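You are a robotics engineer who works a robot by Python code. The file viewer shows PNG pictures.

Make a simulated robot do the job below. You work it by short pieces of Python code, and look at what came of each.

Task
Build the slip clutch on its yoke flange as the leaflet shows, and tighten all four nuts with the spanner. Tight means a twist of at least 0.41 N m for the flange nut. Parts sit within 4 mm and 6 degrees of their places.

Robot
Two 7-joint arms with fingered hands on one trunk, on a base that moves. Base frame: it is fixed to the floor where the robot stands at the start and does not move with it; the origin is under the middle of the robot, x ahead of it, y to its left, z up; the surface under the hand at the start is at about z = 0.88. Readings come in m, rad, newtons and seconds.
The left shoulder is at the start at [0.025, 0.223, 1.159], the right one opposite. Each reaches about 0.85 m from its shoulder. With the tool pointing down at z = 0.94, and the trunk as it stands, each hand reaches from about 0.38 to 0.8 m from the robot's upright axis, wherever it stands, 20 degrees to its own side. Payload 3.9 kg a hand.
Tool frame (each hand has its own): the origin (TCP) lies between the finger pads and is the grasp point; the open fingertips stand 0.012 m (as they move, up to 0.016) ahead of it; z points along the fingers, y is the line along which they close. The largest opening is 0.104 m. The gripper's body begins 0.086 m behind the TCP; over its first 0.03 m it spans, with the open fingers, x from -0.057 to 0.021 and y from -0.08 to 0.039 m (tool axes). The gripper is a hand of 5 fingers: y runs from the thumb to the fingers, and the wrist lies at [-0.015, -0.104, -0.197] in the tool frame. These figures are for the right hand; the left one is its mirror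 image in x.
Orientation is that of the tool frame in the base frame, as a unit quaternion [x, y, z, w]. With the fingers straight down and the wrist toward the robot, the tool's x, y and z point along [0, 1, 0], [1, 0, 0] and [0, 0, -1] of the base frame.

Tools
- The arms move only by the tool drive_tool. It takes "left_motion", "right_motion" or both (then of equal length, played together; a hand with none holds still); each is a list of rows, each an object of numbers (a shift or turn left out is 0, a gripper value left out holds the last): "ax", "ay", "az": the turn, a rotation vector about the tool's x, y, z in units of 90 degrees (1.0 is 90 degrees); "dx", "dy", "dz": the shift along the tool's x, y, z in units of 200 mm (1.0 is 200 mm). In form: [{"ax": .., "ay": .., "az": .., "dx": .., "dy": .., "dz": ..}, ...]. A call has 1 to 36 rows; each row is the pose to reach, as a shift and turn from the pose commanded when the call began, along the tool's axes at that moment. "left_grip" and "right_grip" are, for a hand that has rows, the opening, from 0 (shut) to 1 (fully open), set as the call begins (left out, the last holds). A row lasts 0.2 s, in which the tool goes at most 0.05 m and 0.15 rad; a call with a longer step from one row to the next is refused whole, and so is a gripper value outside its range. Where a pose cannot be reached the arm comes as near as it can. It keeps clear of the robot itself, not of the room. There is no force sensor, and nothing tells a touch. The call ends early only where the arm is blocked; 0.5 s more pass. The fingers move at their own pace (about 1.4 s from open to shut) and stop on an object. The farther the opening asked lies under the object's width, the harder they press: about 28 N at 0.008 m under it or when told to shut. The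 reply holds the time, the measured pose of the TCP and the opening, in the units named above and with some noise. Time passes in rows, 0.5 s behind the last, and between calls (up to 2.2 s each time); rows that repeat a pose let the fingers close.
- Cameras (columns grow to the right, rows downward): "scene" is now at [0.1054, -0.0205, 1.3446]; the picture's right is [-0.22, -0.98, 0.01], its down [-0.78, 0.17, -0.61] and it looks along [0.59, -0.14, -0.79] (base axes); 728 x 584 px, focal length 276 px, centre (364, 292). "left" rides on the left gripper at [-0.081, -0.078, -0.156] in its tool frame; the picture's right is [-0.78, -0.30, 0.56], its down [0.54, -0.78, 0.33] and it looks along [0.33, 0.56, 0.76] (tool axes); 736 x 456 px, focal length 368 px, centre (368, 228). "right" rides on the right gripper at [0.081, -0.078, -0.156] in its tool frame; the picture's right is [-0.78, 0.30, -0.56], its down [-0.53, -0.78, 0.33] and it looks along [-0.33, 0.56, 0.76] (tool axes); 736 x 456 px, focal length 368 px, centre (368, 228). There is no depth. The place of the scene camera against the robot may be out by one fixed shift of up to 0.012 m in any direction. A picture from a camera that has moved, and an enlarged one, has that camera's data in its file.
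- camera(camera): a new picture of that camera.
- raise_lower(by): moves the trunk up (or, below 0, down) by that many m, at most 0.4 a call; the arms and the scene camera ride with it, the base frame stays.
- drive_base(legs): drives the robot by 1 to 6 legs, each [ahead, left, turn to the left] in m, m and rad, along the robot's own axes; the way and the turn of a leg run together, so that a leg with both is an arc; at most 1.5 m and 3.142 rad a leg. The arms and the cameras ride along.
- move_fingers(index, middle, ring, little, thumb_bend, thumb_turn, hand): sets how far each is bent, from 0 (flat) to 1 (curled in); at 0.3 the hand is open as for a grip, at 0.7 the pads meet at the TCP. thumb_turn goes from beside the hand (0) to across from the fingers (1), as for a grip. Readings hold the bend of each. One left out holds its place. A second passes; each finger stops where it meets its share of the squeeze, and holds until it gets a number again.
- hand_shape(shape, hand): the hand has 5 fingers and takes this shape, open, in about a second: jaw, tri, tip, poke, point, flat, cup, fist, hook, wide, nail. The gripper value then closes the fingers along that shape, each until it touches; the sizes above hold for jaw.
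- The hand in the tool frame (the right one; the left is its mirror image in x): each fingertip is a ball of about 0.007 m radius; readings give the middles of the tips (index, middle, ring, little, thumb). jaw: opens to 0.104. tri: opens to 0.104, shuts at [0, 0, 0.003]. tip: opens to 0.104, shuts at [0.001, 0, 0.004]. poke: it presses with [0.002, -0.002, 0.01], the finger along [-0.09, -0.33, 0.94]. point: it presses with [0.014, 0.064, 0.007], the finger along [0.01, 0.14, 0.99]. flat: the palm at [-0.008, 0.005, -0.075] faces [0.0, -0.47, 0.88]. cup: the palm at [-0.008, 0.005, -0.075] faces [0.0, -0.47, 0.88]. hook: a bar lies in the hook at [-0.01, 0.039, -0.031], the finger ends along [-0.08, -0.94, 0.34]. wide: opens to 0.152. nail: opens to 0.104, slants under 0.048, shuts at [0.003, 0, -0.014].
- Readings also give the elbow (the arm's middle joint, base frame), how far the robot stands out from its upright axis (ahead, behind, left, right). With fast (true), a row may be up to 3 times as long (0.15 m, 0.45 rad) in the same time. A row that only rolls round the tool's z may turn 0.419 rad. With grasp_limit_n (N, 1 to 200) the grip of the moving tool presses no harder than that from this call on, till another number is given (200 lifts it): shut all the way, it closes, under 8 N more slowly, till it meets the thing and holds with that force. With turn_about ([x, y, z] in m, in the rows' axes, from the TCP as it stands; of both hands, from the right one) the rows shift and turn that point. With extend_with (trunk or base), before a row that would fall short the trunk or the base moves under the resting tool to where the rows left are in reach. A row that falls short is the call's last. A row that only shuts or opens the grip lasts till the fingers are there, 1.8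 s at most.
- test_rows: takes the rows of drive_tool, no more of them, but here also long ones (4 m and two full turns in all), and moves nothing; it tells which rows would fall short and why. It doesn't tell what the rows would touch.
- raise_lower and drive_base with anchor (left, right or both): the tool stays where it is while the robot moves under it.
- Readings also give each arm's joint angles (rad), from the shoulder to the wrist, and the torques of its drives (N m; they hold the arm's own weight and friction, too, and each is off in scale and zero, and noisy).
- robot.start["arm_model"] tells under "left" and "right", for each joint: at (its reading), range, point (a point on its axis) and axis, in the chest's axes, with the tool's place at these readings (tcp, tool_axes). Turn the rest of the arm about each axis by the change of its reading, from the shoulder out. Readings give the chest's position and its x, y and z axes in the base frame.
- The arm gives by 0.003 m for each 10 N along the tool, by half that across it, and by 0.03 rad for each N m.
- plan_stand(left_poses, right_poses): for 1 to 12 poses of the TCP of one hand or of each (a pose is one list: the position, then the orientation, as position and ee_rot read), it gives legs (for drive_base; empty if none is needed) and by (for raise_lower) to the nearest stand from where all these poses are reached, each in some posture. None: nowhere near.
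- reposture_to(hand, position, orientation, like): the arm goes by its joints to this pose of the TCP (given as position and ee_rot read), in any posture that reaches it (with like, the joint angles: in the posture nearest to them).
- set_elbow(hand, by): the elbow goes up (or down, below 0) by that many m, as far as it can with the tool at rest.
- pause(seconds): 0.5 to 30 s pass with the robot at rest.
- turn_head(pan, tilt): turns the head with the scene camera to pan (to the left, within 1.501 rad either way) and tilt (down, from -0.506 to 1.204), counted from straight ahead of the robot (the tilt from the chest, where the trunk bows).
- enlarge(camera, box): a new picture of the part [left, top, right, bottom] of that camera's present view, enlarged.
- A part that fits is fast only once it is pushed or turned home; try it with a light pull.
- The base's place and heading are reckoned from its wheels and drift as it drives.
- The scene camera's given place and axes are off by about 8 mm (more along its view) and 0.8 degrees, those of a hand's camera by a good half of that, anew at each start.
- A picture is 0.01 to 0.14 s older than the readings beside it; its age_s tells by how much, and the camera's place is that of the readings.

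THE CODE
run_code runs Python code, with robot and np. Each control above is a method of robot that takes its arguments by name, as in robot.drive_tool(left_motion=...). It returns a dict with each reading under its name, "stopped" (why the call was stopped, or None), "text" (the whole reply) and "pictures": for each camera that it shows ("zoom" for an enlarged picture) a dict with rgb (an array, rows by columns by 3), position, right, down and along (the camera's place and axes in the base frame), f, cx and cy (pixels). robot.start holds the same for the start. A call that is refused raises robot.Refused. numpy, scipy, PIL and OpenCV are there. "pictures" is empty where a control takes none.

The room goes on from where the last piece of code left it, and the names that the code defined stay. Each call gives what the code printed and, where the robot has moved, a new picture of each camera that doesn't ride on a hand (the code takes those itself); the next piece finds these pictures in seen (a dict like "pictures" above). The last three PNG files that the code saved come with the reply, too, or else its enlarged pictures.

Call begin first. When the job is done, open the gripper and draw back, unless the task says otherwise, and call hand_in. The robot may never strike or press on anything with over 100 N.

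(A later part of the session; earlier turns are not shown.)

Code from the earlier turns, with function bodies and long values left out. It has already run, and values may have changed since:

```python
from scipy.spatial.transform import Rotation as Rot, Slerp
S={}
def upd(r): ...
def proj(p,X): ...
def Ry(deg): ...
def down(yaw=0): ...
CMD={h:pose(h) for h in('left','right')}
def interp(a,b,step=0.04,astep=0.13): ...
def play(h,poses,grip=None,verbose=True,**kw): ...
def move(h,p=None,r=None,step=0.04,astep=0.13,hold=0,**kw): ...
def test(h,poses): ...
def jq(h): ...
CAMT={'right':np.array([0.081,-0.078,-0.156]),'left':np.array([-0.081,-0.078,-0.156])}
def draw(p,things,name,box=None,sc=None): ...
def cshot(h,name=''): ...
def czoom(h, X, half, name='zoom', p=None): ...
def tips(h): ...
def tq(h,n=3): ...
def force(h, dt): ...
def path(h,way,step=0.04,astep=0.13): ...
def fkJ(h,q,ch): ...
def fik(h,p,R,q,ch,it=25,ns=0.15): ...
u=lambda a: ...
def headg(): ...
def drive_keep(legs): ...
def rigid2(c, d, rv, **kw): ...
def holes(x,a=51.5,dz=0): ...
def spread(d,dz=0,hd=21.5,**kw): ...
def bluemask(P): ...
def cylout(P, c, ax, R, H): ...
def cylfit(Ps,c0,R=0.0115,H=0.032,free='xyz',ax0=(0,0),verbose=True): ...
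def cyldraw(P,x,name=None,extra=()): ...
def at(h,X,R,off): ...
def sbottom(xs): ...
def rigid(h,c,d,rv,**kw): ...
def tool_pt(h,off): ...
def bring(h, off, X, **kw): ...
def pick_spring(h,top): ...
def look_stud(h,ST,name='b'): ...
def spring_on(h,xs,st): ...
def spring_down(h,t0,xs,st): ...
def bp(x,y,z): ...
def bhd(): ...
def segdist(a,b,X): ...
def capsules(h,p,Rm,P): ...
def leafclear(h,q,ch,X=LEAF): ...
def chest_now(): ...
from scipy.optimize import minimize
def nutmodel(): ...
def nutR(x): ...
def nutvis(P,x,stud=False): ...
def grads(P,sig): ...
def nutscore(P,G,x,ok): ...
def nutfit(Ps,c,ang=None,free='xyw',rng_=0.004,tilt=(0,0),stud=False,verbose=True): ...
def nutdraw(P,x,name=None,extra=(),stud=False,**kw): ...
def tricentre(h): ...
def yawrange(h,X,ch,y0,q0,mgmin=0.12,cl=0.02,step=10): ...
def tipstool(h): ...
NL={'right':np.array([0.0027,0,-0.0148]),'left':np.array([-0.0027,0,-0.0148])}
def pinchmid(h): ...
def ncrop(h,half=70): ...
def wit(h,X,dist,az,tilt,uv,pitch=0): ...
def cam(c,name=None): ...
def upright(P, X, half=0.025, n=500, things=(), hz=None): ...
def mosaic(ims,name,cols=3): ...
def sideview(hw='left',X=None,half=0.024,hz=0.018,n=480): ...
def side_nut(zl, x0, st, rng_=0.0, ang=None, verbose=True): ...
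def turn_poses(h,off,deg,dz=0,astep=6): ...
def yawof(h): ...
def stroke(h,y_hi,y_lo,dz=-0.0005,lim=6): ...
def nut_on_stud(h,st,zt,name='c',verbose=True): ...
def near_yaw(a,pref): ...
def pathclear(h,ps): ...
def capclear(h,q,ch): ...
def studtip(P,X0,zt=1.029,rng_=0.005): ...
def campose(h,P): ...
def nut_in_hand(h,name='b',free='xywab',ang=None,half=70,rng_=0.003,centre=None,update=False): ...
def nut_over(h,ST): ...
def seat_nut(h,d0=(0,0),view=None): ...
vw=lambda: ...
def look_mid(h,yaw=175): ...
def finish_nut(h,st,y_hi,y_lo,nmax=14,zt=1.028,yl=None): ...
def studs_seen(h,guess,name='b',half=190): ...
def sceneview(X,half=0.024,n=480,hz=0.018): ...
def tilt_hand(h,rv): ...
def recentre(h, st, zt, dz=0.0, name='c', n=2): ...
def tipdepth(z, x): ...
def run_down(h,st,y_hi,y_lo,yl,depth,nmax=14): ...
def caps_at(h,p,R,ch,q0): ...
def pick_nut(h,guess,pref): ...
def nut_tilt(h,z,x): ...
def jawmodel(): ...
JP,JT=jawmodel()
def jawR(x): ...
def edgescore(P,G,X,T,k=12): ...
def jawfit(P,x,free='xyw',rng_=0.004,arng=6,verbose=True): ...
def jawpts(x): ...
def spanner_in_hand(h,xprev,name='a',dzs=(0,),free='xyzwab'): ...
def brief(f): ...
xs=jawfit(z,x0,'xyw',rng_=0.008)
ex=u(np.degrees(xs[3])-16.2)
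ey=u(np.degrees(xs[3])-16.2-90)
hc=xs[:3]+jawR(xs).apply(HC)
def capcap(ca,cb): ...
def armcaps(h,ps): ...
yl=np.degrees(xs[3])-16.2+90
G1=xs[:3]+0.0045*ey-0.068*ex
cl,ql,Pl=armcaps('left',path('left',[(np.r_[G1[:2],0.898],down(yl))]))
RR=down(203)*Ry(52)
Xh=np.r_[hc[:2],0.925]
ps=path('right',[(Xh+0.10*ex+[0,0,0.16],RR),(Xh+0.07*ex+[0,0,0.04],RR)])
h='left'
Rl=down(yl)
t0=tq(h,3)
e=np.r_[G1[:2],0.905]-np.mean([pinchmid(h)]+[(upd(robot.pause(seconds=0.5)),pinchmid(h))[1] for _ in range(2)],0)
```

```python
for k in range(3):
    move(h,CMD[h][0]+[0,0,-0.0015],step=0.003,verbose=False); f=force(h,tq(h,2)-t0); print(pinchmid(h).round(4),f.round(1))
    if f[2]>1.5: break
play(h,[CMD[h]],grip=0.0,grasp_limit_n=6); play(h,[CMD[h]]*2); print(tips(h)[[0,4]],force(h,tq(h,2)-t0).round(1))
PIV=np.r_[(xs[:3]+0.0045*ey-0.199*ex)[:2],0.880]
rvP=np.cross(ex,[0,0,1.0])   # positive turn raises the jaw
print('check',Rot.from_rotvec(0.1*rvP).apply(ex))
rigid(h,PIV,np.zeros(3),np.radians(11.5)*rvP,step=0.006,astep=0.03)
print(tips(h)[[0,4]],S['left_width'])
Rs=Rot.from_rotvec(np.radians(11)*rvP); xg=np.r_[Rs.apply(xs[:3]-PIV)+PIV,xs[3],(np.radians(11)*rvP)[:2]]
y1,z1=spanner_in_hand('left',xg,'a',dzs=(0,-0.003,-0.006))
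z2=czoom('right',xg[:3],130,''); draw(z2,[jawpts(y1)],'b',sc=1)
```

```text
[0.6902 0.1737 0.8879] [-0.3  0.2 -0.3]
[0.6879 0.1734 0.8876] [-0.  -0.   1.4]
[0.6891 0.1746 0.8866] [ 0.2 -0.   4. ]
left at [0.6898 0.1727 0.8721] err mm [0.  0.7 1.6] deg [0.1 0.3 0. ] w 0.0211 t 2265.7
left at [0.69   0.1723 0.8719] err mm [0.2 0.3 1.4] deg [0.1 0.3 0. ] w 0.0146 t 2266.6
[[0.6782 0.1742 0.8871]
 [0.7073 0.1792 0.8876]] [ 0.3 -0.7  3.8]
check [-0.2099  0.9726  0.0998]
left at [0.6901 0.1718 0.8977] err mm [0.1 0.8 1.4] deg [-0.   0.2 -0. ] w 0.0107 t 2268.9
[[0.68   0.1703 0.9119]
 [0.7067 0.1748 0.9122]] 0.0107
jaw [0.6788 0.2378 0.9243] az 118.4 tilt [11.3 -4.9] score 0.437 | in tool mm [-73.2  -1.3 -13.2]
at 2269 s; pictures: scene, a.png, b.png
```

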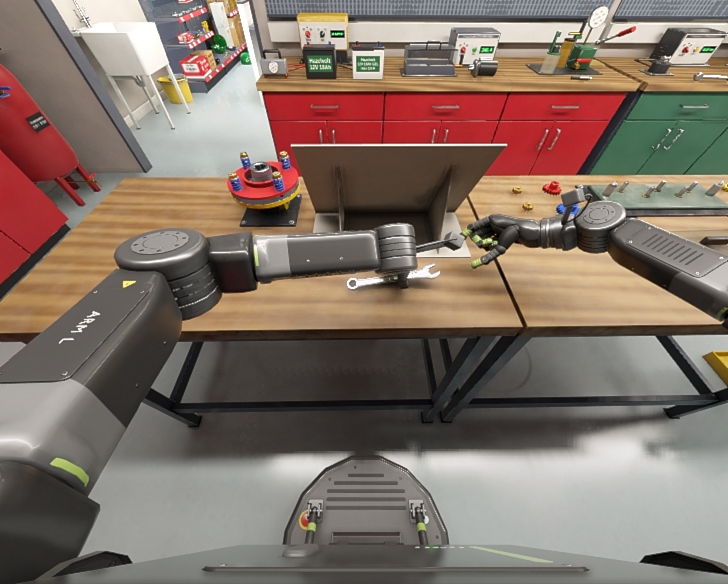

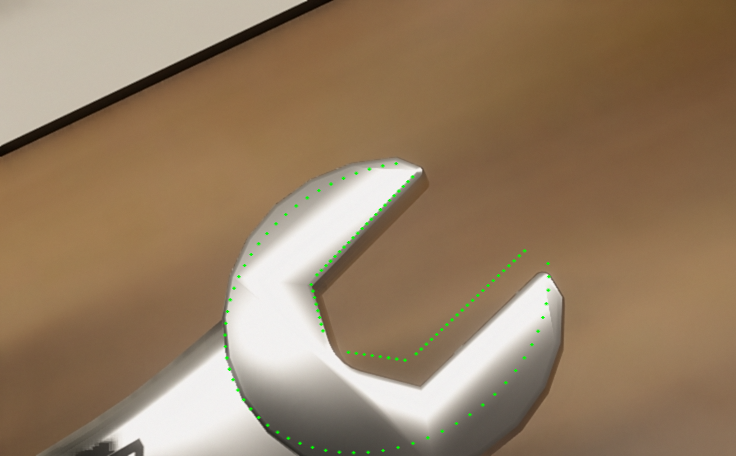

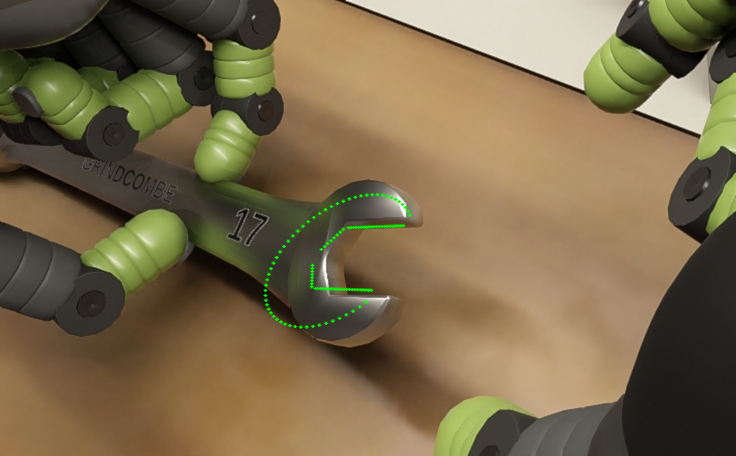

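```python
from scipy.optimize import least_squares
KP=np.array([[0.0108,0.00885,0],[0.0108,-0.00885,0],[-0.0075,0.00885,0],[-0.0075,-0.00885,0]])
print(JP[np.argsort(-JP[:,0])[:6]]); print(np.unique(JP[np.abs(JT[:,1])<0.01][:,1].round(5)))
def kpfit(obs,x0):
    def res(x): return np.concatenate([(proj(P,x[:3]+jawR(x).apply(KP[i]))-uv) for P,i,uv in obs])
    s=least_squares(res,x0,x_scale=[1e-3]*3+[0.05]*3); print(s.x[:3].round(4),np.degrees(s.x[3:]).round(1),'res',s.fun.round(1)); return s.x
xk=kpfit([(z1,0,(421,171)),(z1,1,(545,272)),(z1,2,(313,287)),(z1,3,(421,386)),(z2,0,(409,220)),(z2,1,(388,297)),(z2,3,(330,294))],xg)
def rollpitch(x):
    R=jawR(x); a=R.apply(u(-16.2)); b=R.apply(u(-16.2+90)); return np.degrees(np.arcsin(a[2])).round(1),np.degrees(np.arcsin(b[2])).round(1),np.degrees(np.arctan2(a[1],a[0])).round(1)
print('pitch(jaw up), roll(finger side up), handle az',rollpitch(xk))
draw(z1,[jawpts(xk)],'a',sc=1); draw(z2,[jawpts(xk)],'b',sc=1);
```

```text
[[ 0.01    0.0122  0.    ]
 [ 0.01   -0.0122  0.    ]
 [ 0.0097 -0.009   0.    ]
 [ 0.0097  0.009   0.    ]
 [ 0.0089  0.009   0.    ]
 [ 0.0089 -0.009   0.    ]]
[-0.019  0.019]
[0.6786 0.2381 0.9205] [118.3   6.5  15. ] res [ 0.9  1.1 -6.4 -4.2 -0.7 -2.6 -0.2 -2.6 -3.   7.3  0.   5.5 -0.   8.1]
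pitch(jaw up), roll(finger side up), handle az (np.float64(9.5), np.float64(13.2), np.float64(101.0))
at 2269 s; pictures: a.png, b.png
```

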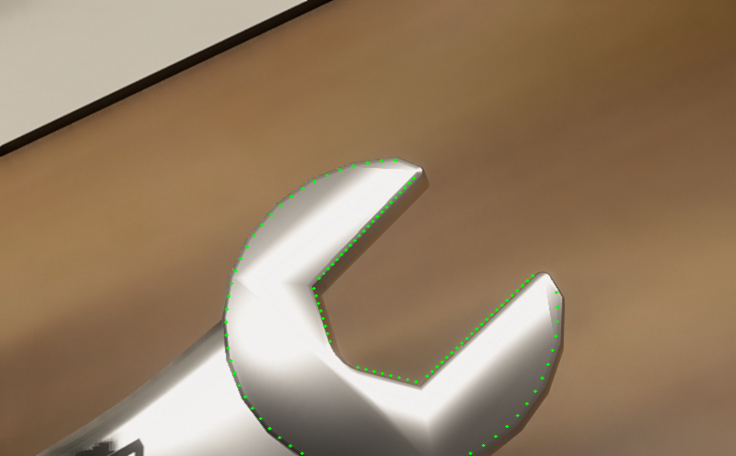

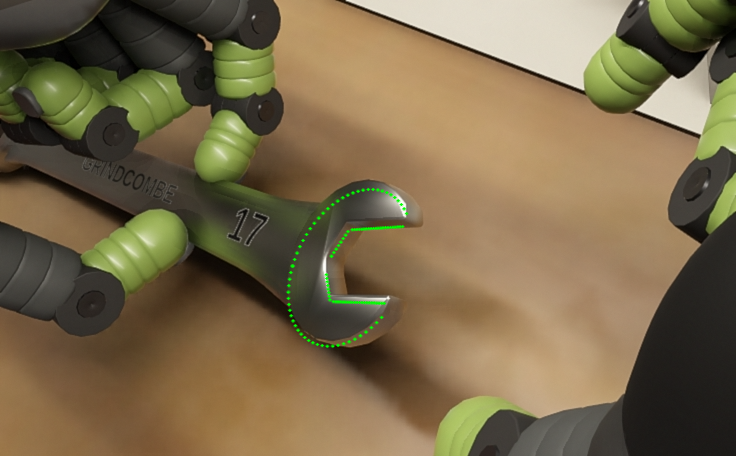

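```python
def jawfit2(Ps,x,free='xyzwab',sigs=(0.6,0.3,0.15),verbose=True):
    x=np.array(x,float); fi=['xyzwab'.index(k) for k in free]; sc=np.array([5e-4,5e-4,7e-4,0.03,0.06,0.06])[fi]
    for sg in sigs:
        Gs=[grads(P,max(1,sg*np.linalg.norm(proj(P,x[:3]+0.001*np.array(P['right']))-proj(P,x[:3])))) for P in Ps]
        def f(v):
            y=x.copy(); y[fi]+=v*sc; return -np.mean([edgescore(P,G,jawpts(y),jawR(y).apply(JT)) for P,G in zip(Ps,Gs)])
        s=minimize(f,np.zeros(len(fi)),method='Nelder-Mead',options=dict(initial_simplex=np.vstack([np.zeros(len(fi)),np.eye(len(fi))]),xatol=0.02,fatol=1e-5)); x[fi]+=s.x*sc
    if verbose: print('jaw',x[:3].round(4),'az',np.degrees(x[3]).round(1),'pitch,roll,haz',[float(v) for v in rollpitch(x)],'score',round(-s.fun,3))
    return x
def x_of(p,R):
    zt=R.apply([0,0,1.0]); ax=np.cross([0,0,1.0],zt); s=np.linalg.norm(ax); rv=ax/max(s,1e-9)*np.arctan2(s,zt[2]); a=(Rot.from_rotvec(rv).inv()*R).apply([1.0,0,0])
    return np.r_[p,np.arctan2(a[1],a[0]),rv[:2]]
def x_moved(x,c,d,rv):
    Rr=Rot.from_rotvec(rv); return x_of(Rr.apply(x[:3]-c)+c+d,Rr*jawR(x))
xk1=jawfit2([z1],xk); xk2=jawfit2([z1,z2],xk)
ax=jawR(xk2).apply(u(-16.2)); cH=pinchmid(h)-[0,0,0.006]
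rv=-np.radians(14)*ax
ps=interp(CMD[h],(Rot.from_rotvec(rv).apply(CMD[h][0]-cH)+cH,Rot.from_rotvec(rv)*CMD[h][1])); print(test(h,ps).split('\n')[0],pathclear(h,ps))
rigid(h,cH,np.zeros(3),rv,step=0.006,astep=0.04)
xg=x_moved(xk2,cH,np.zeros(3),rv)
z1=czoom('left',xg[:3],100,''); z2=czoom('right',xg[:3],130,'')
xa=jawfit2([z1],xg); xb=jawfit2([z1,z2],xg)
draw(z1,[jawpts(xb)],'a',sc=1); draw(z2,[jawpts(xb)],'b',sc=1); print(S['left_width'])
```

```text
jaw [0.6803 0.238  0.9227] az 118.9 pitch,roll,haz [10.9, 15.2, 101.2] score 0.631
jaw [0.6789 0.2381 0.9199] az 120.6 pitch,roll,haz [4.1, 22.9, 103.6] score 0.493
every row is in reach [0.15  0.132]
left at [0.6921 0.1717 0.8972] err mm [0.1 0.2 1.5] deg [0.1 0.1 0.3] w 0.0094 t 2270.6
jaw [0.6759 0.2373 0.9204] az 113.1 pitch,roll,haz [9.6, 27.0, 94.6] score 0.522
jaw [0.6747 0.2371 0.9216] az 117.3 pitch,roll,haz [11.0, 2.8, 100.8] score 0.6
0.0094
at 2271 s; pictures: scene, a.png, b.png
```

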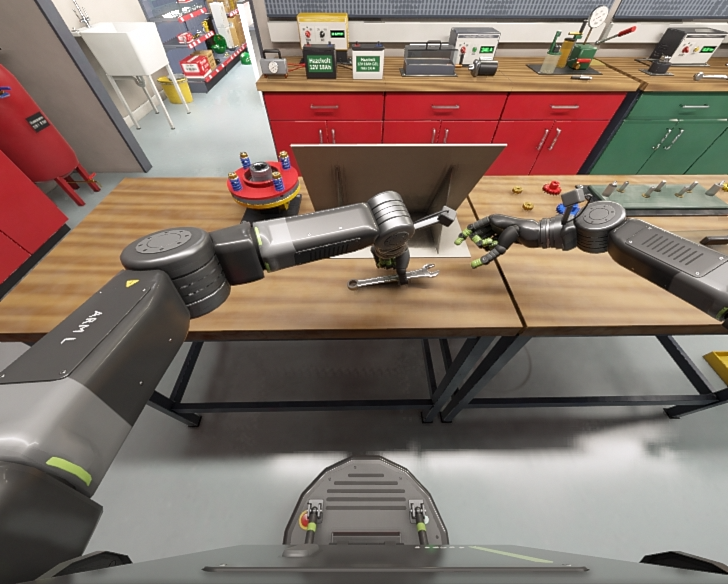

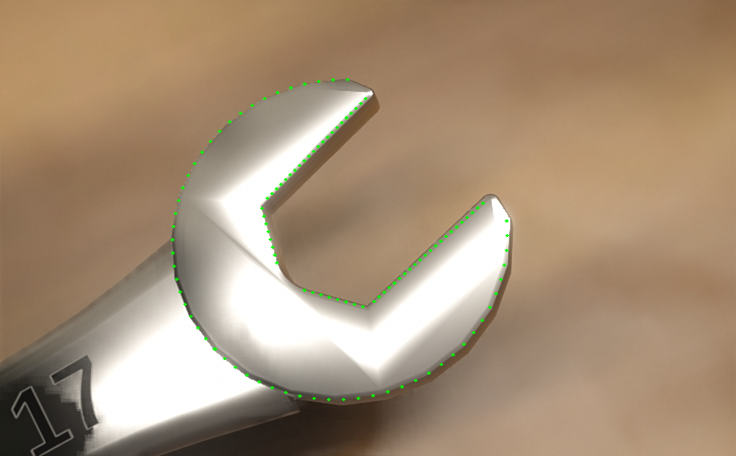

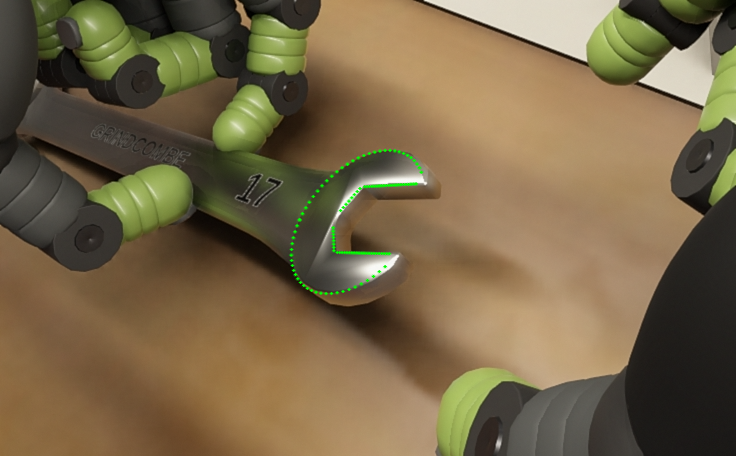

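```python
TIPR=np.array([0.0001,0,0.0037])
Hc=xb[:3]+jawR(xb).apply([-0.0046,0,-0.0036]); print(Hc)
RR=Rot.from_rotvec(np.radians(2)*ex*1)*down(201)*Ry(52); print('closing axis',RR.apply([0,1,0]))
way=[(at('right',Hc+0.035*ex+[0,0,0.008],RR,TIPR),RR),(at('right',Hc+0.012*ex+[0,0,0.002],RR,TIPR),RR)]
ps=path('right',way,0.015)
cl,_,_=armcaps('left',[CMD['left']]); cr,_,Pq=armcaps('right',ps+[(at('right',Hc,RR,TIPR),RR)]); print(capcap(cl,cr),pathclear('right',ps),test('right',ps).split('\n')[0])
tr0=tq('right',2)
play('right',ps)
print(tips('right')[[0,4]].mean(0)-Hc)
z1=czoom('left',xb[:3],150,''); z2=czoom('right',xb[:3],170,'')
xb=jawfit2([z1,z2],xb); Hc=xb[:3]+jawR(xb).apply([-0.0046,0,-0.0036])
draw(z1,[jawpts(xb),tips('right')[0],tips('right')[4]],'a',sc=1); draw(z2,[jawpts(xb),tips('right')[0],tips('right')[4]],'b',sc=1); print(S['left_width'])
```

```text
[0.6765 0.2337 0.9172]
closing axis [-0.933  -0.3582  0.0345]
(np.float64(0.037), (5, 7)) [0.109 0.116 0.121 0.128 0.13  0.133] every row is in reach
right at [0.6706 0.2492 0.9221] err mm [-2.3  0.9  0.7] deg [-0.1 -0.1 -0.2] w 0.0593 t 2272.9
[-0.0047  0.0127  0.0027]
jaw [0.6767 0.2368 0.9217] az 118.3 pitch,roll,haz [11.4, 8.4, 101.3] score 0.549
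0.0092
at 2273 s; pictures: scene, a.png, b.png
```

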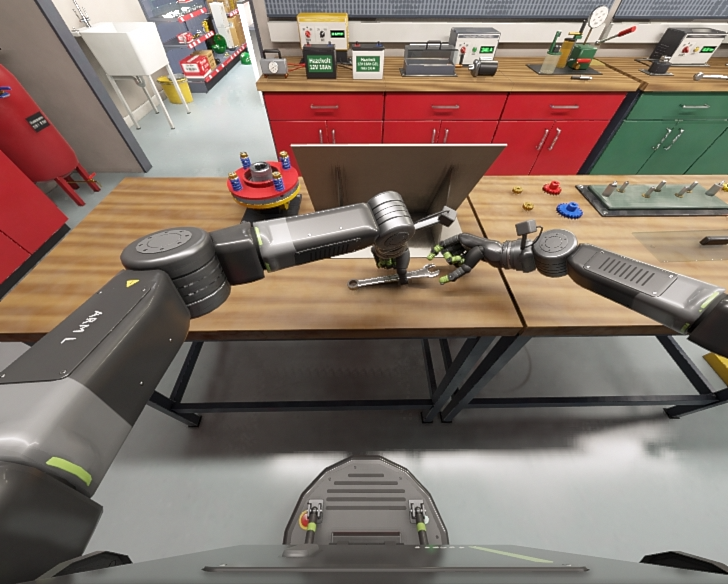

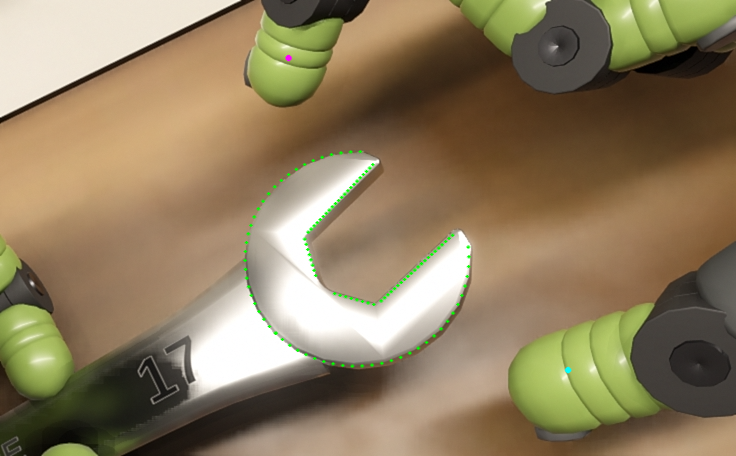

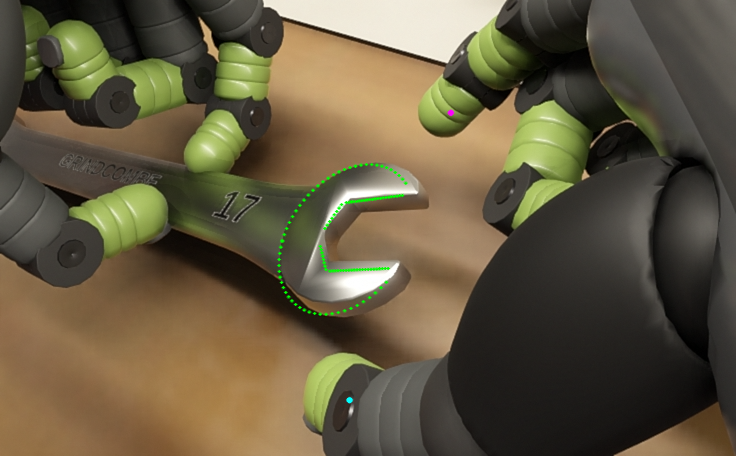

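```python
def jawfit3(Ps,x,sigs=(0.5,0.25,0.15),verbose=True):
    # orientation shared, the second picture may be shifted a little (reading noise)
    v0=np.r_[x,0,0]; sc=np.array([5e-4,5e-4,7e-4,0.03,0.06,0.06,5e-4,5e-4])
    def xs_(v): 
        d=v[6]*np.array(Ps[1]['right'])+v[7]*np.array(Ps[1]['down']); return v[:6],np.r_[v[:3]+d,v[3:6]]
    for sg in sigs:
        Gs=[grads(P,max(1,sg*np.linalg.norm(proj(P,x[:3]+0.001*np.array(P['right']))-proj(P,x[:3])))) for P in Ps]
        def f(w):
            v=v0+w*sc; return -np.mean([edgescore(P,G,jawpts(y),jawR(y).apply(JT)) for P,G,y in zip(Ps,Gs,xs_(v))])+0.002*(v[6]**2+v[7]**2)/1e-6
        s=minimize(f,np.zeros(8),method='Nelder-Mead',options=dict(initial_simplex=np.vstack([np.zeros(8),np.eye(8)]),xatol=0.02,fatol=1e-5,maxfev=1500)); v0=v0+s.x*sc
    a,b=xs_(v0)
    if verbose: print('jaw',((a[:3]+b[:3])/2).round(4),'az',np.degrees(a[3]).round(1),'pitch,roll,haz',[float(v) for v in rollpitch(a)],'shift',(v0[6:]*1000).round(1),'score',round(-s.fun,3))
    return -s.fun,a,b
res=[]
for dr in (-8,-3,3):
    res.append(jawfit3([z1,z2],x_moved(xb,xb[:3],np.zeros(3),np.radians(dr)*ex)))
_,xa,xb2=max(res,key=lambda r:r[0])
draw(z1,[jawpts(xa)],'a',sc=1); draw(z2,[jawpts(xb2)],'b',sc=1);
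```

```text
jaw [0.676  0.2375 0.923 ] az 116.7 pitch,roll,haz [9.3, 0.4, 100.5] shift [ 2.2 -1. ] score 0.652
jaw [0.6761 0.237  0.9213] az 117.3 pitch,roll,haz [11.1, 6.7, 100.5] shift [ 0.8 -0.9] score 0.587
jaw [0.6758 0.2374 0.9226] az 117.0 pitch,roll,haz [9.0, 0.7, 100.7] shift [ 1.9 -1.2] score 0.654
at 2273 s; pictures: a.png, b.png
```

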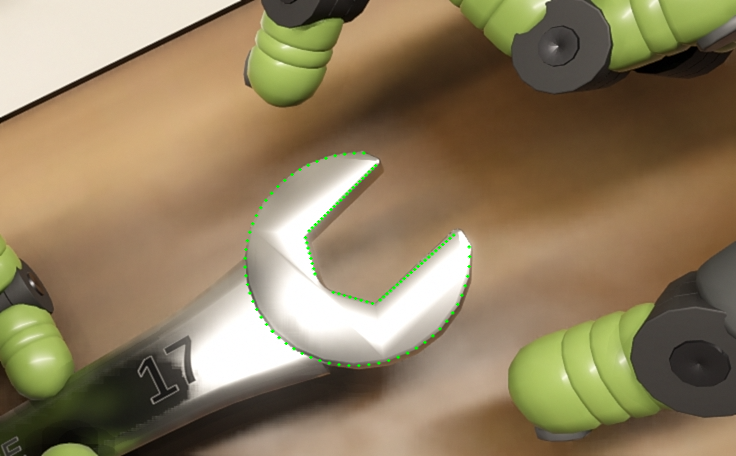

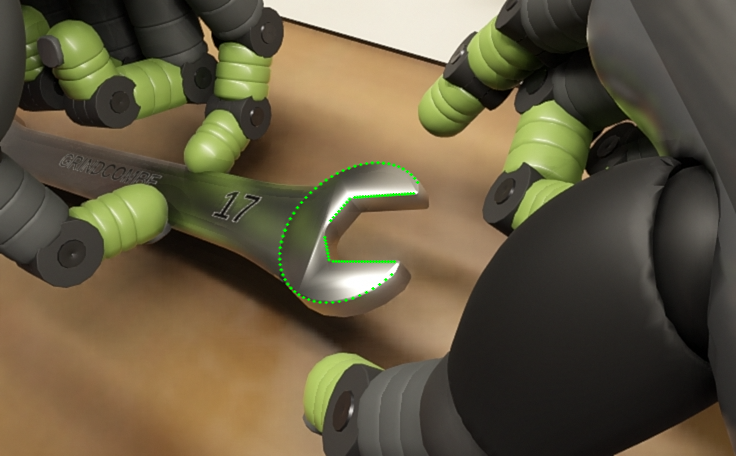

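```python
pc,Rc=campose('right',z2)
Hc2=xb2[:3]+jawR(xb2).apply([-0.0046,0,-0.0038]); ht=Rc.inv().apply(Hc2-pc); print('head in right tool',ht.round(4))
d=CMD['right'][1].apply(ht-TIPR); print(d)
move('right',CMD['right'][0]+d,step=0.008,grip=0.44)
z1=czoom('left',xb[:3],130,''); z2=czoom('right',xb[:3],170,'')
_,xa,xb2=jawfit3([z1,z2],(xa+xb2)/2)
pc,Rc=campose('right',z2); Hc2=xb2[:3]+jawR(xb2).apply([-0.0046,0,-0.00325]); ht=Rc.inv().apply(Hc2-pc); print('head - tips, world',Rc.apply(ht-tipstool('right')[[0,4]].mean(0)).round(4))
tw=pc+Rc.apply(tipstool('right'))
draw(z1,[jawpts(xa),tips('right')[0],tips('right')[4]],'a',sc=1); draw(z2,[jawpts(xb2),tw[0],tw[4]],'b',sc=1); print(S['left_width'],tips('right')[[0,4]])
```

```text
head in right tool [ 0.0052 -0.0015  0.0144]
[ 0.0055 -0.0103 -0.0027]
right at [0.6754 0.2399 0.9197] err mm [-3.   1.9  1. ] deg [-0.2  0.1 -0.3] w 0.0459 t 2273.7
jaw [0.6755 0.2372 0.9225] az 118.3 pitch,roll,haz [9.1, 0.2, 102.1] shift [ 1.9 -1.2] score 0.666
head - tips, world [ 0.0005 -0.0005  0.0009]
0.0092 [[0.6488 0.2268 0.9177]
 [0.7048 0.2484 0.9164]]
at 2274 s; pictures: scene, a.png, b.png
```

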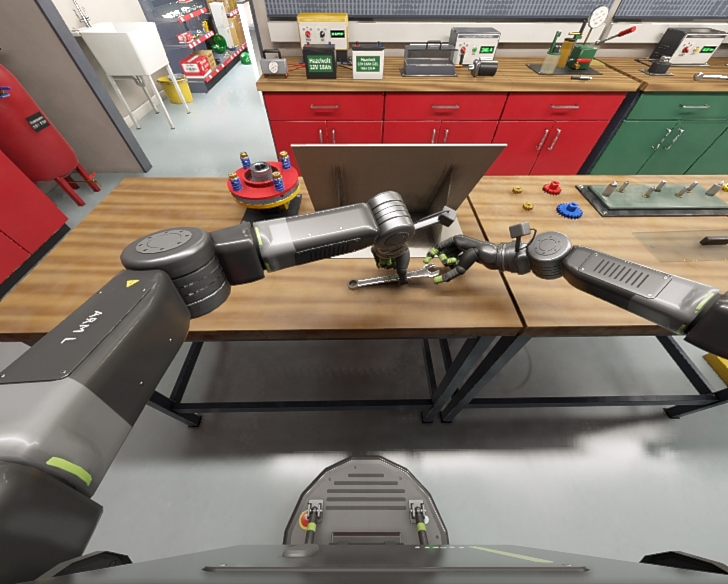

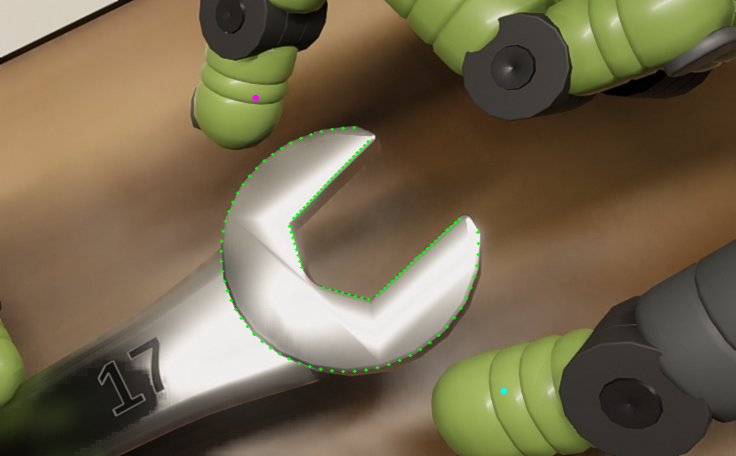

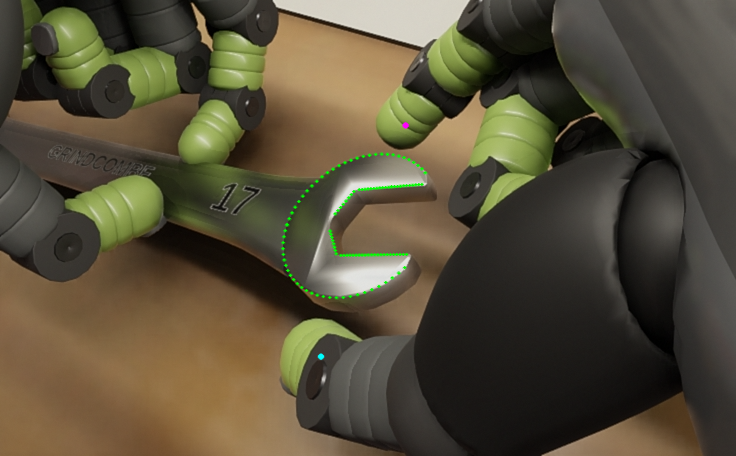

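```python
play('right',[CMD['right']],grip=0.0,grasp_limit_n=8); play('right',[CMD['right']]*3)
def look2(x,hl=130,hr=170,names=('a','b')):
    z1=czoom('left',x[:3],hl,''); z2=czoom('right',x[:3],hr,'')
    _,a,b=jawfit3([z1,z2],x)
    draw(z1,[jawpts(a)],names[0],sc=1); draw(z2,[jawpts(b)],names[1],sc=1); return a,b,z1,z2
xa,xb2,z1,z2=look2((xa+xb2)/2); print(S['left_width'],S['right_width'],tips('right')[[0,4]])
```

```text
right at [0.6751 0.2398 0.9192] err mm [-3.3  1.8  0.5] deg [-0.1 -0.2 -0.5] w 0.0328 t 2275.0
right at [0.6751 0.2398 0.9193] err mm [-3.3  1.8  0.6] deg [-0.  -0.2 -0.3] w 0.0333 t 2275.9
jaw [0.6763 0.2372 0.9221] az 117.7 pitch,roll,haz [9.0, 0.8, 101.4] shift [ 1.5 -1.5] score 0.637
0.0092 0.0333 [[0.6549 0.2283 0.9169]
 [0.6998 0.2466 0.9169]]
at 2276 s; pictures: scene, a.png, b.png
```

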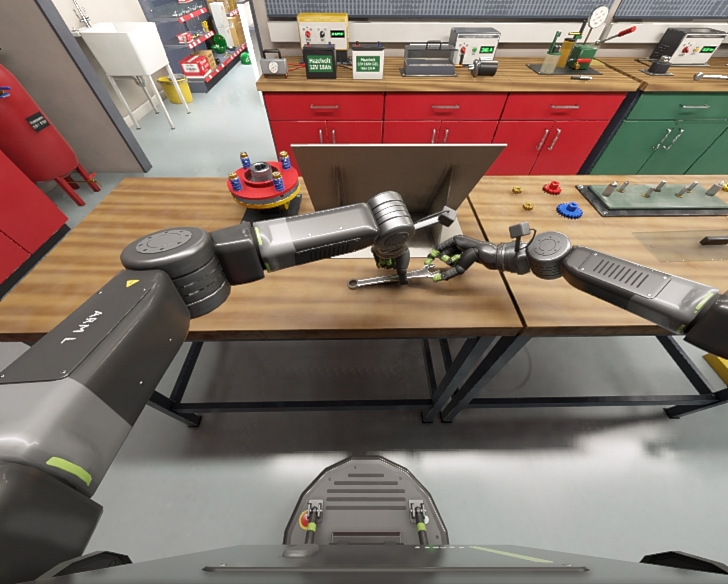

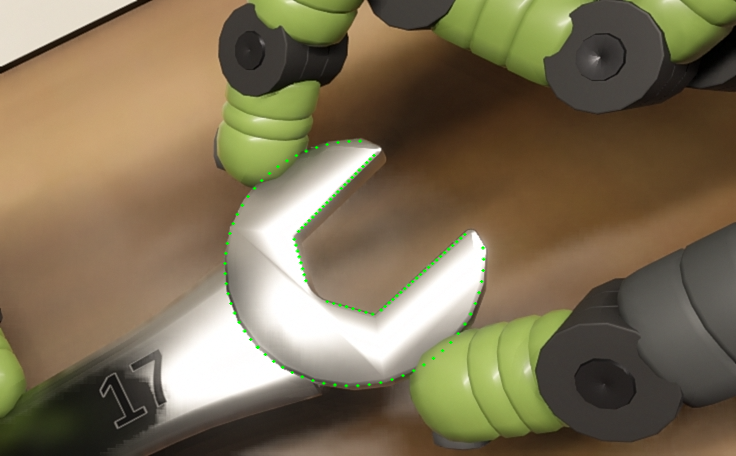

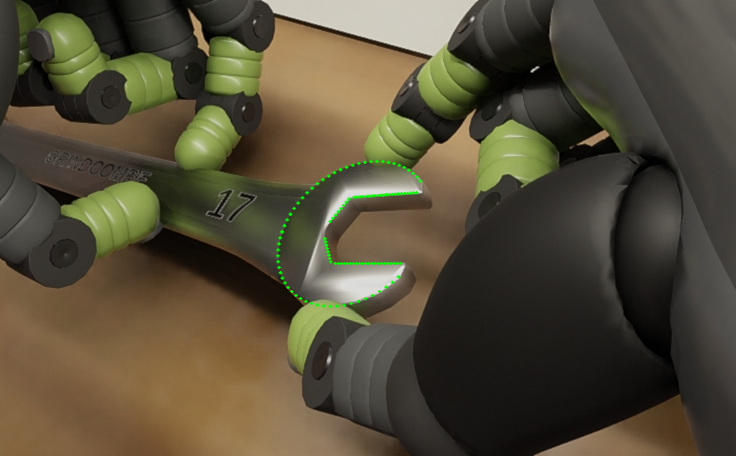

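```python
play('left',[CMD['left']],grip=0.33)
move('left',CMD['left'][0]+[0,0,0.02],step=0.01)
xa,xb2,z1,z2=look2((xa+xb2)/2); print(S['left_width'],S['right_width'],tips('right')[[0,4]])
```

```text
left at [0.6924 0.1719 0.8972] err mm [0.4 0.4 1.5] deg [0.1 0.3 0.3] w 0.0339 t 2277.6
left at [0.6912 0.1716 0.9166] err mm [-0.8  0.1  0.9] deg [-0.   0.2  0.3] w 0.0339 t 2278.4
jaw [0.6763 0.2375 0.9225] az 117.6 pitch,roll,haz [9.1, 1.2, 101.3] shift [ 0.8 -0.7] score 0.646
0.0339 0.0337 [[0.6551 0.2282 0.9168]
 [0.7    0.2465 0.9168]]
at 2278 s; pictures: scene, a.png, b.png
```

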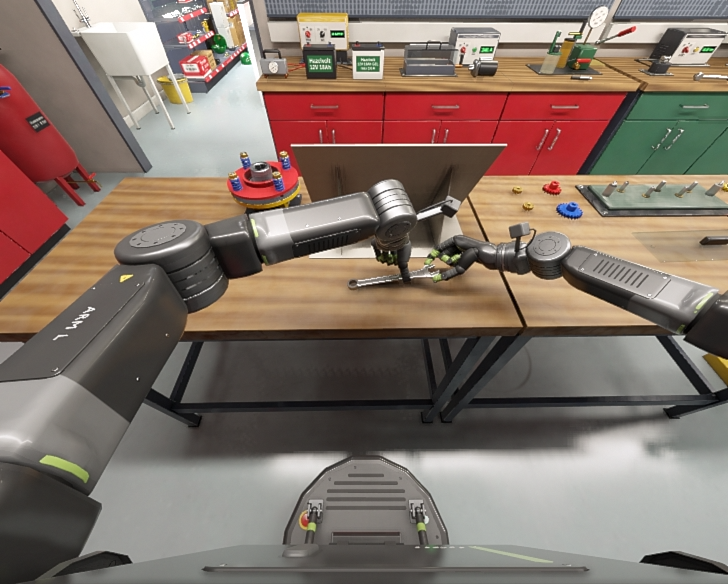

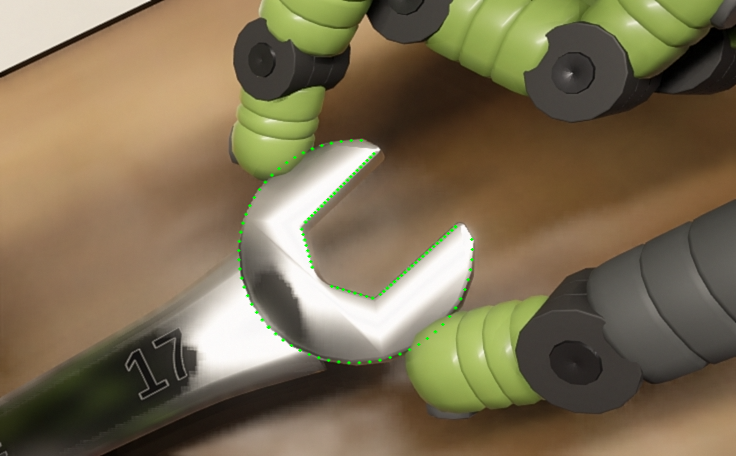

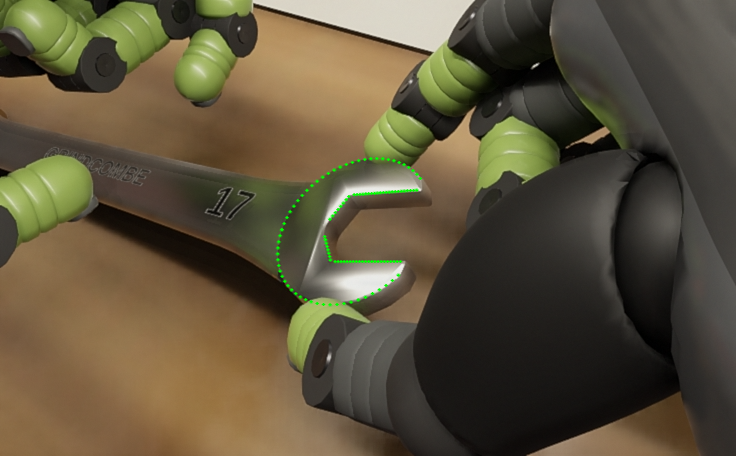

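```python
def sp_frame(x):
    R=jawR(x); a=R.apply(u(-16.2)); n=R.apply([0,0,1.0]); b=np.cross(n,a); return a,b,n
def sp_pt(x,d):
    a,b,n=sp_frame(x); return x[:3]-0.00325*n-d*a-0.0045*b
xm=(xa+xb2)/2
a_,b_,n_=sp_frame(xm)
RL=Rot.from_matrix(np.array([-a_,b_,-n_]).T); G2=sp_pt(xm,0.087); print(G2)
ps=path('left',[(CMD['left'][0]+[0,0,0.02],CMD['left'][1]),(G2+0.04*n_,RL)],0.02,0.1)
cr,_,_=armcaps('right',[CMD['right']]); print([capcap(armcaps('left',ps[:k+1])[0],cr) for k in range(len(ps))], capcap(armcaps('left',ps+[(G2,RL)])[0],cr), test('left',ps).split('\n')[0])
play('left',ps)
upd(robot.hand_shape(shape='tri',hand='left'))
play('left',[CMD['left']],grip=0.34)
print(tipstool('left').round(4))
P1=cshot('left','a'); P2=cshot('right','b'); print(S['right_width'])
```

```text
[0.6974 0.1546 0.9054]
[(np.float64(0.031), (7, 7)), (np.float64(0.04), (7, 7)), (np.float64(0.049), (7, 7)), (np.float64(0.058), (7, 7))] (np.float64(0.051), (7, 7)) every row is in reach
left at [0.6987 0.1482 0.9459] err mm [-0.8 -0.4  1. ] deg [ 0.  -0.2  0.1] w 0.0339 t 2279.7
left at [0.6988 0.1487 0.9457] err mm [-0.7  0.1  0.8] deg [ 0.2 -0.3  0.1] w 0.0356 t 2282.6
[[-0.0092  0.0238  0.0043]
 [ 0.0086  0.0245  0.0035]
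 [ 0.0249 -0.0072 -0.0566]
 [ 0.037  -0.0078 -0.0625]
 [ 0.0002 -0.0258  0.0033]]
0.0323
at 2283 s; pictures: scene, a.png, b.png
```

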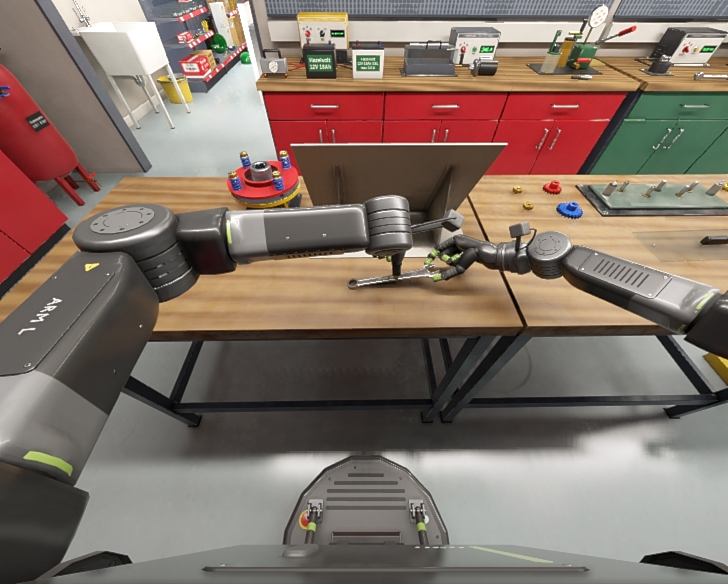

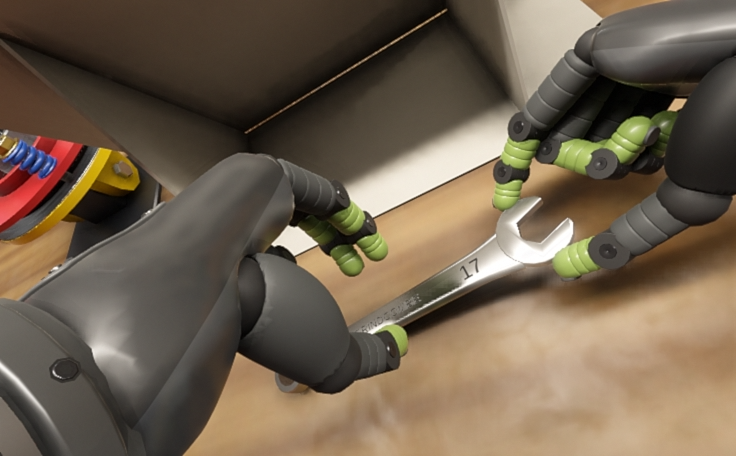

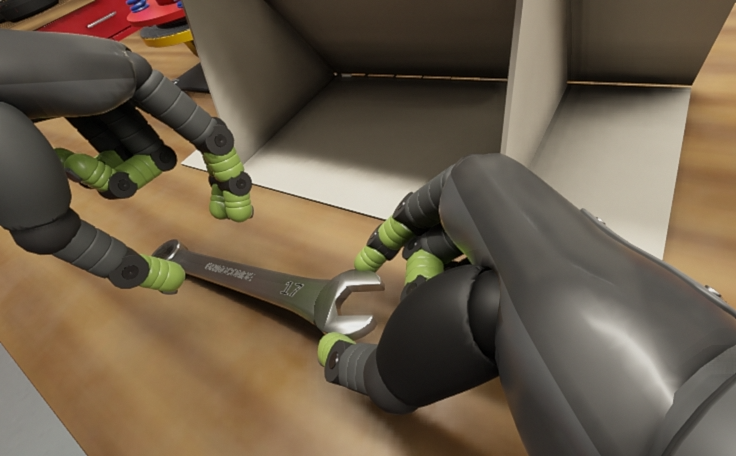

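```python
xa,xb2,z1,z2=look2((xa+xb2)/2)
pc,Rc=campose('left',z1); gt=Rc.inv().apply(sp_pt(xa,0.087)-pc); print('grip point in left tool',gt.round(4), sp_pt(xa,0.087), sp_pt(xb2,0.087))
d=CMD['left'][1].apply(gt-[0,0,0.0028])
move('left',CMD['left'][0]+d,step=0.012)
xa,xb2,z1,z2=look2((xa+xb2)/2,names=('',''))
pc,Rc=campose('left',z1); gt=Rc.inv().apply(sp_pt(xa,0.087)-pc); print('grip point in left tool',gt.round(4), sp_pt(xa,0.087), sp_pt(xb2,0.087),tips('left')[[0,1,4]])
def handle_pts(x):
    a,b,n=sp_frame(x); return np.array([sp_pt(x,d)+s*0.009*b+t*0.003*n for d in np.arange(0.05,0.17,0.004) for s,t in ((1,1),(-1,1),(-1,-1))])
G2=sp_pt(xa,0.087)
za=czoom('left',G2,110,''); zb=czoom('right',G2,110,''); tl=tips('left')
draw(za,[handle_pts(xa),tl[0],tl[1],tl[4]],'a',sc=1); draw(zb,[handle_pts(xb2),tl[0],tl[1],tl[4]],'b',sc=1); print(S['right_width'])
```

```text
jaw [0.6773 0.2382 0.9217] az 118.2 pitch,roll,haz [7.8, -1.5, 102.1] shift [ 0.8 -1.3] score 0.67
grip point in left tool [-0.0002 -0.0009  0.0403] [0.7004 0.1552 0.9065] [0.699  0.1554 0.9071]
left at [0.6982 0.1546 0.9086] err mm [-0.1 -0.   0.7] deg [-0.   0.1  0.1] w 0.0352 t 2283.8
jaw [0.6775 0.2375 0.9209] az 117.1 pitch,roll,haz [8.4, -0.1, 100.9] shift [ 1.2 -1.7] score 0.656
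grip point in left tool [-0.0006  0.0011  0.0033] [0.6991 0.1541 0.9046] [0.6972 0.1545 0.9054] [[0.6729 0.1594 0.9064]
 [0.675  0.1417 0.9035]
 [0.7233 0.1601 0.9047]]
0.0324
at 2284 s; pictures: scene, a.png, b.png
```

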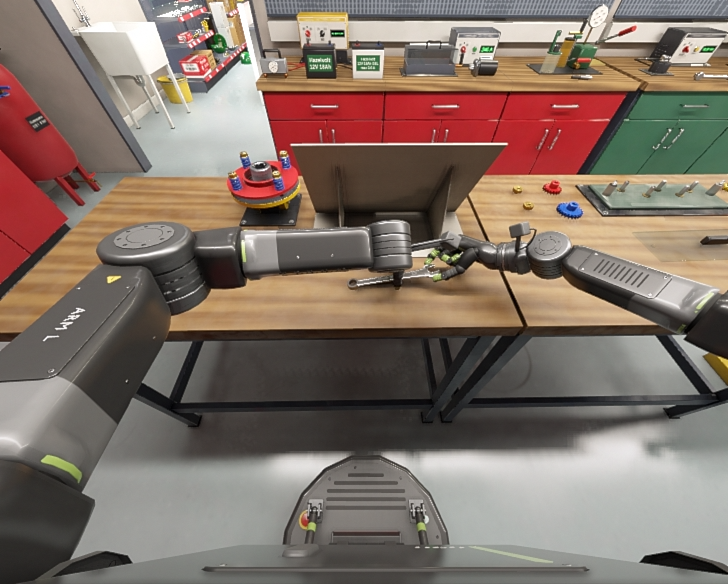

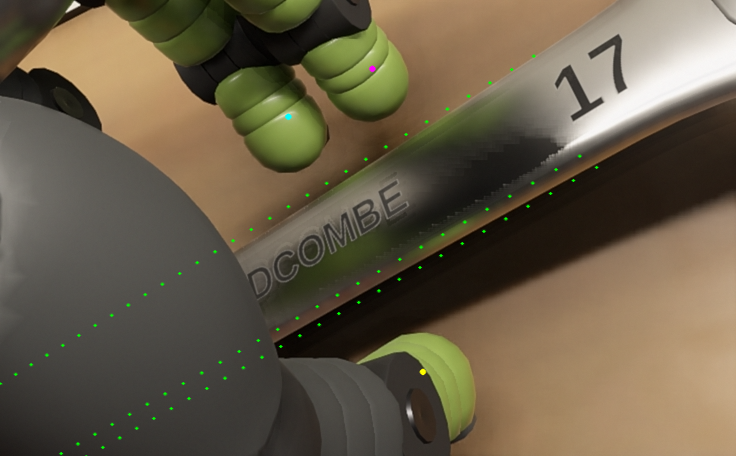

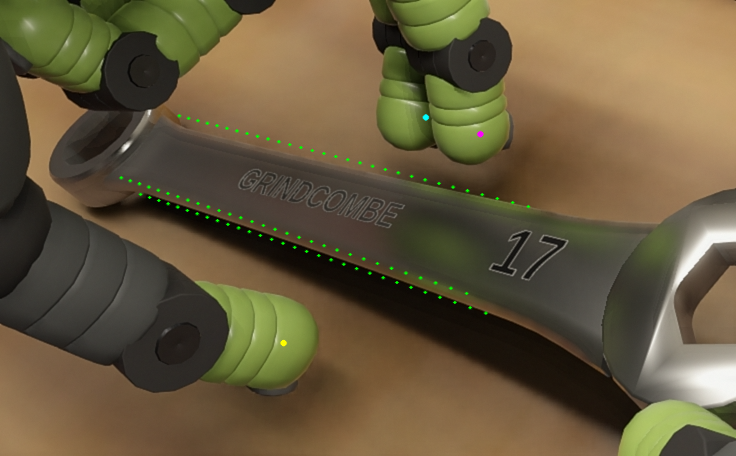

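```python
move('left',CMD['left'][0]+CMD['left'][1].apply([0,0.0005,0.0007]),step=0.01,verbose=False)
play('left',[CMD['left']],grip=0.0,grasp_limit_n=10); play('left',[CMD['left']]*3)
print(tipstool('left')[[0,1,4]].round(4))
xa,xb2,z1,z2=look2((xa+xb2)/2,names=('',''))
pc,Rc=campose('left',z1); gt=Rc.inv().apply(sp_pt(xa,0.087)-pc); print('grip point in left tool',gt.round(4))
G2=sp_pt(xa,0.087)
za=czoom('left',G2,110,''); zb=czoom('right',G2,110,''); tl=tips('left')
draw(za,[handle_pts(xa),tl[0],tl[1],tl[4]],'a',sc=1); draw(zb,[handle_pts(xb2),tl[0],tl[1],tl[4]],'b',sc=1); print(S['right_width'])
```

```text
left at [0.697  0.154  0.9081] err mm [-0.8 -0.7  0.9] deg [-0.   0.1  0.1] w 0.0158 t 2286.0
left at [0.6969 0.1541 0.9082] err mm [-0.9 -0.6  1. ] deg [-0.   0.1  0.1] w 0.0156 t 2287.0
[[-0.0091  0.0126  0.0038]
 [ 0.0095  0.0129  0.0029]
 [-0.0007 -0.0153  0.0023]]
jaw [0.6768 0.2378 0.9211] az 118.9 pitch,roll,haz [7.9, 0.2, 102.7] shift [ 0.7 -0.2] score 0.675
grip point in left tool [-0.0007 -0.0024  0.0028]
0.0323
at 2287 s; pictures: scene, a.png, b.png
```

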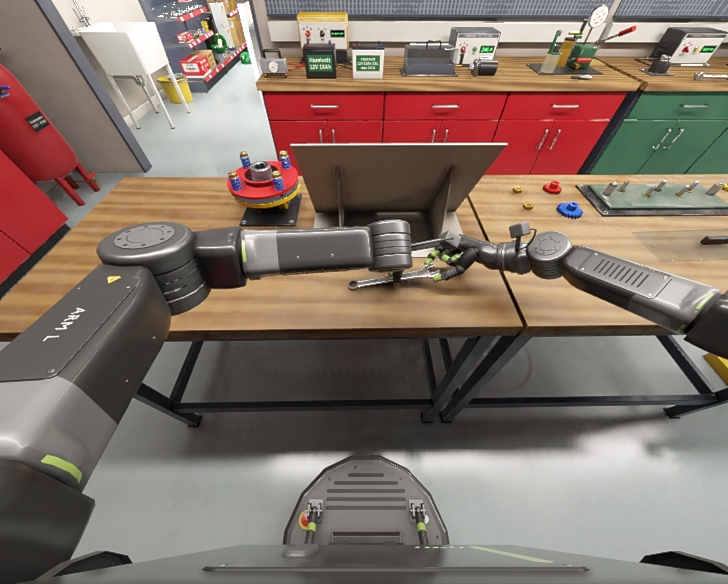

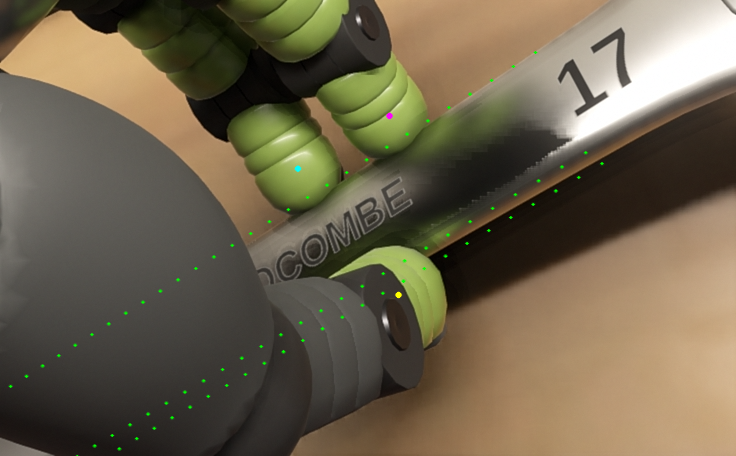

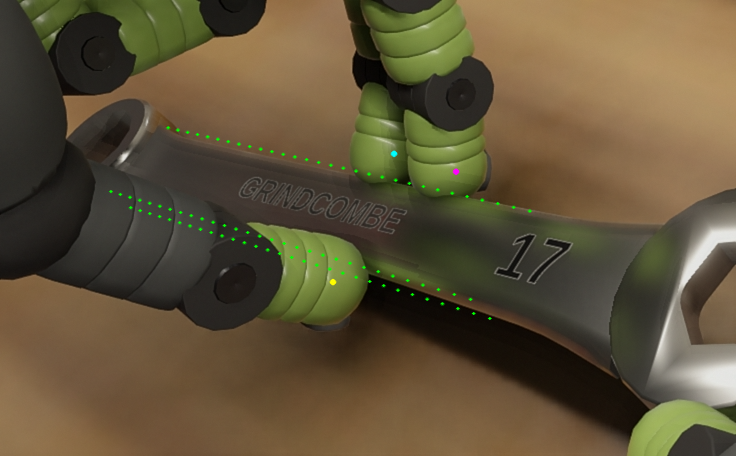

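```python
play('left',[CMD['left']]*5,grip=0.0,grasp_limit_n=20); print(tipstool('left')[[0,1,4]].round(4))
xa,xb2,z1,z2=look2((xa+xb2)/2,names=('',''))
def intool(x,z,h='left'):
    pc,Rc=campose(h,z); a,b,n=sp_frame(x); ai=Rc.inv().apply(a); bi=Rc.inv().apply(b)
    print('  in tool: jaw mm',(Rc.inv().apply(x[:3]-pc)*1000).round(1),'pitch up',np.degrees(np.arcsin(-ai[2])).round(1),'roll',np.degrees(np.arcsin(-bi[2])).round(1),'yaw',np.degrees(np.arctan2(ai[1],-ai[0])).round(1),'w',S[h+'_width'],'t',S['t'])
intool(xa,z1)
if S['left_width']>0.012:
    play('right',[CMD['right']],grip=0.55)
    move('right',CMD['right'][0]+0.04*ex+[0,0,0.012],step=0.015)
    xa,xb2,z1,z2=look2((xa+xb2)/2); intool(xa,z1); print(tipstool('left')[[0,1,4]].round(4))
```

```text
left at [0.6959 0.156  0.9111] err mm [-1.9  1.3  3.9] deg [0.1 0.2 0.3] w 0.0091 t 2288.1
[[-0.0076  0.0077  0.0029]
 [ 0.0091  0.0095  0.0028]
 [-0.001  -0.0089  0.0005]]
jaw [0.6774 0.2397 0.9199] az 118.1 pitch,roll,haz [8.6, 1.3, 101.8] shift [ 1.5 -2.7] score 0.645
  in tool: jaw mm [-87.6   1.4   5.6] pitch up -0.7 roll -0.1 yaw 0.2 w 0.0091 t 2288.1
at 2288 s; pictures: scene, 2722_zoom.png, 2724_zoom.png
```

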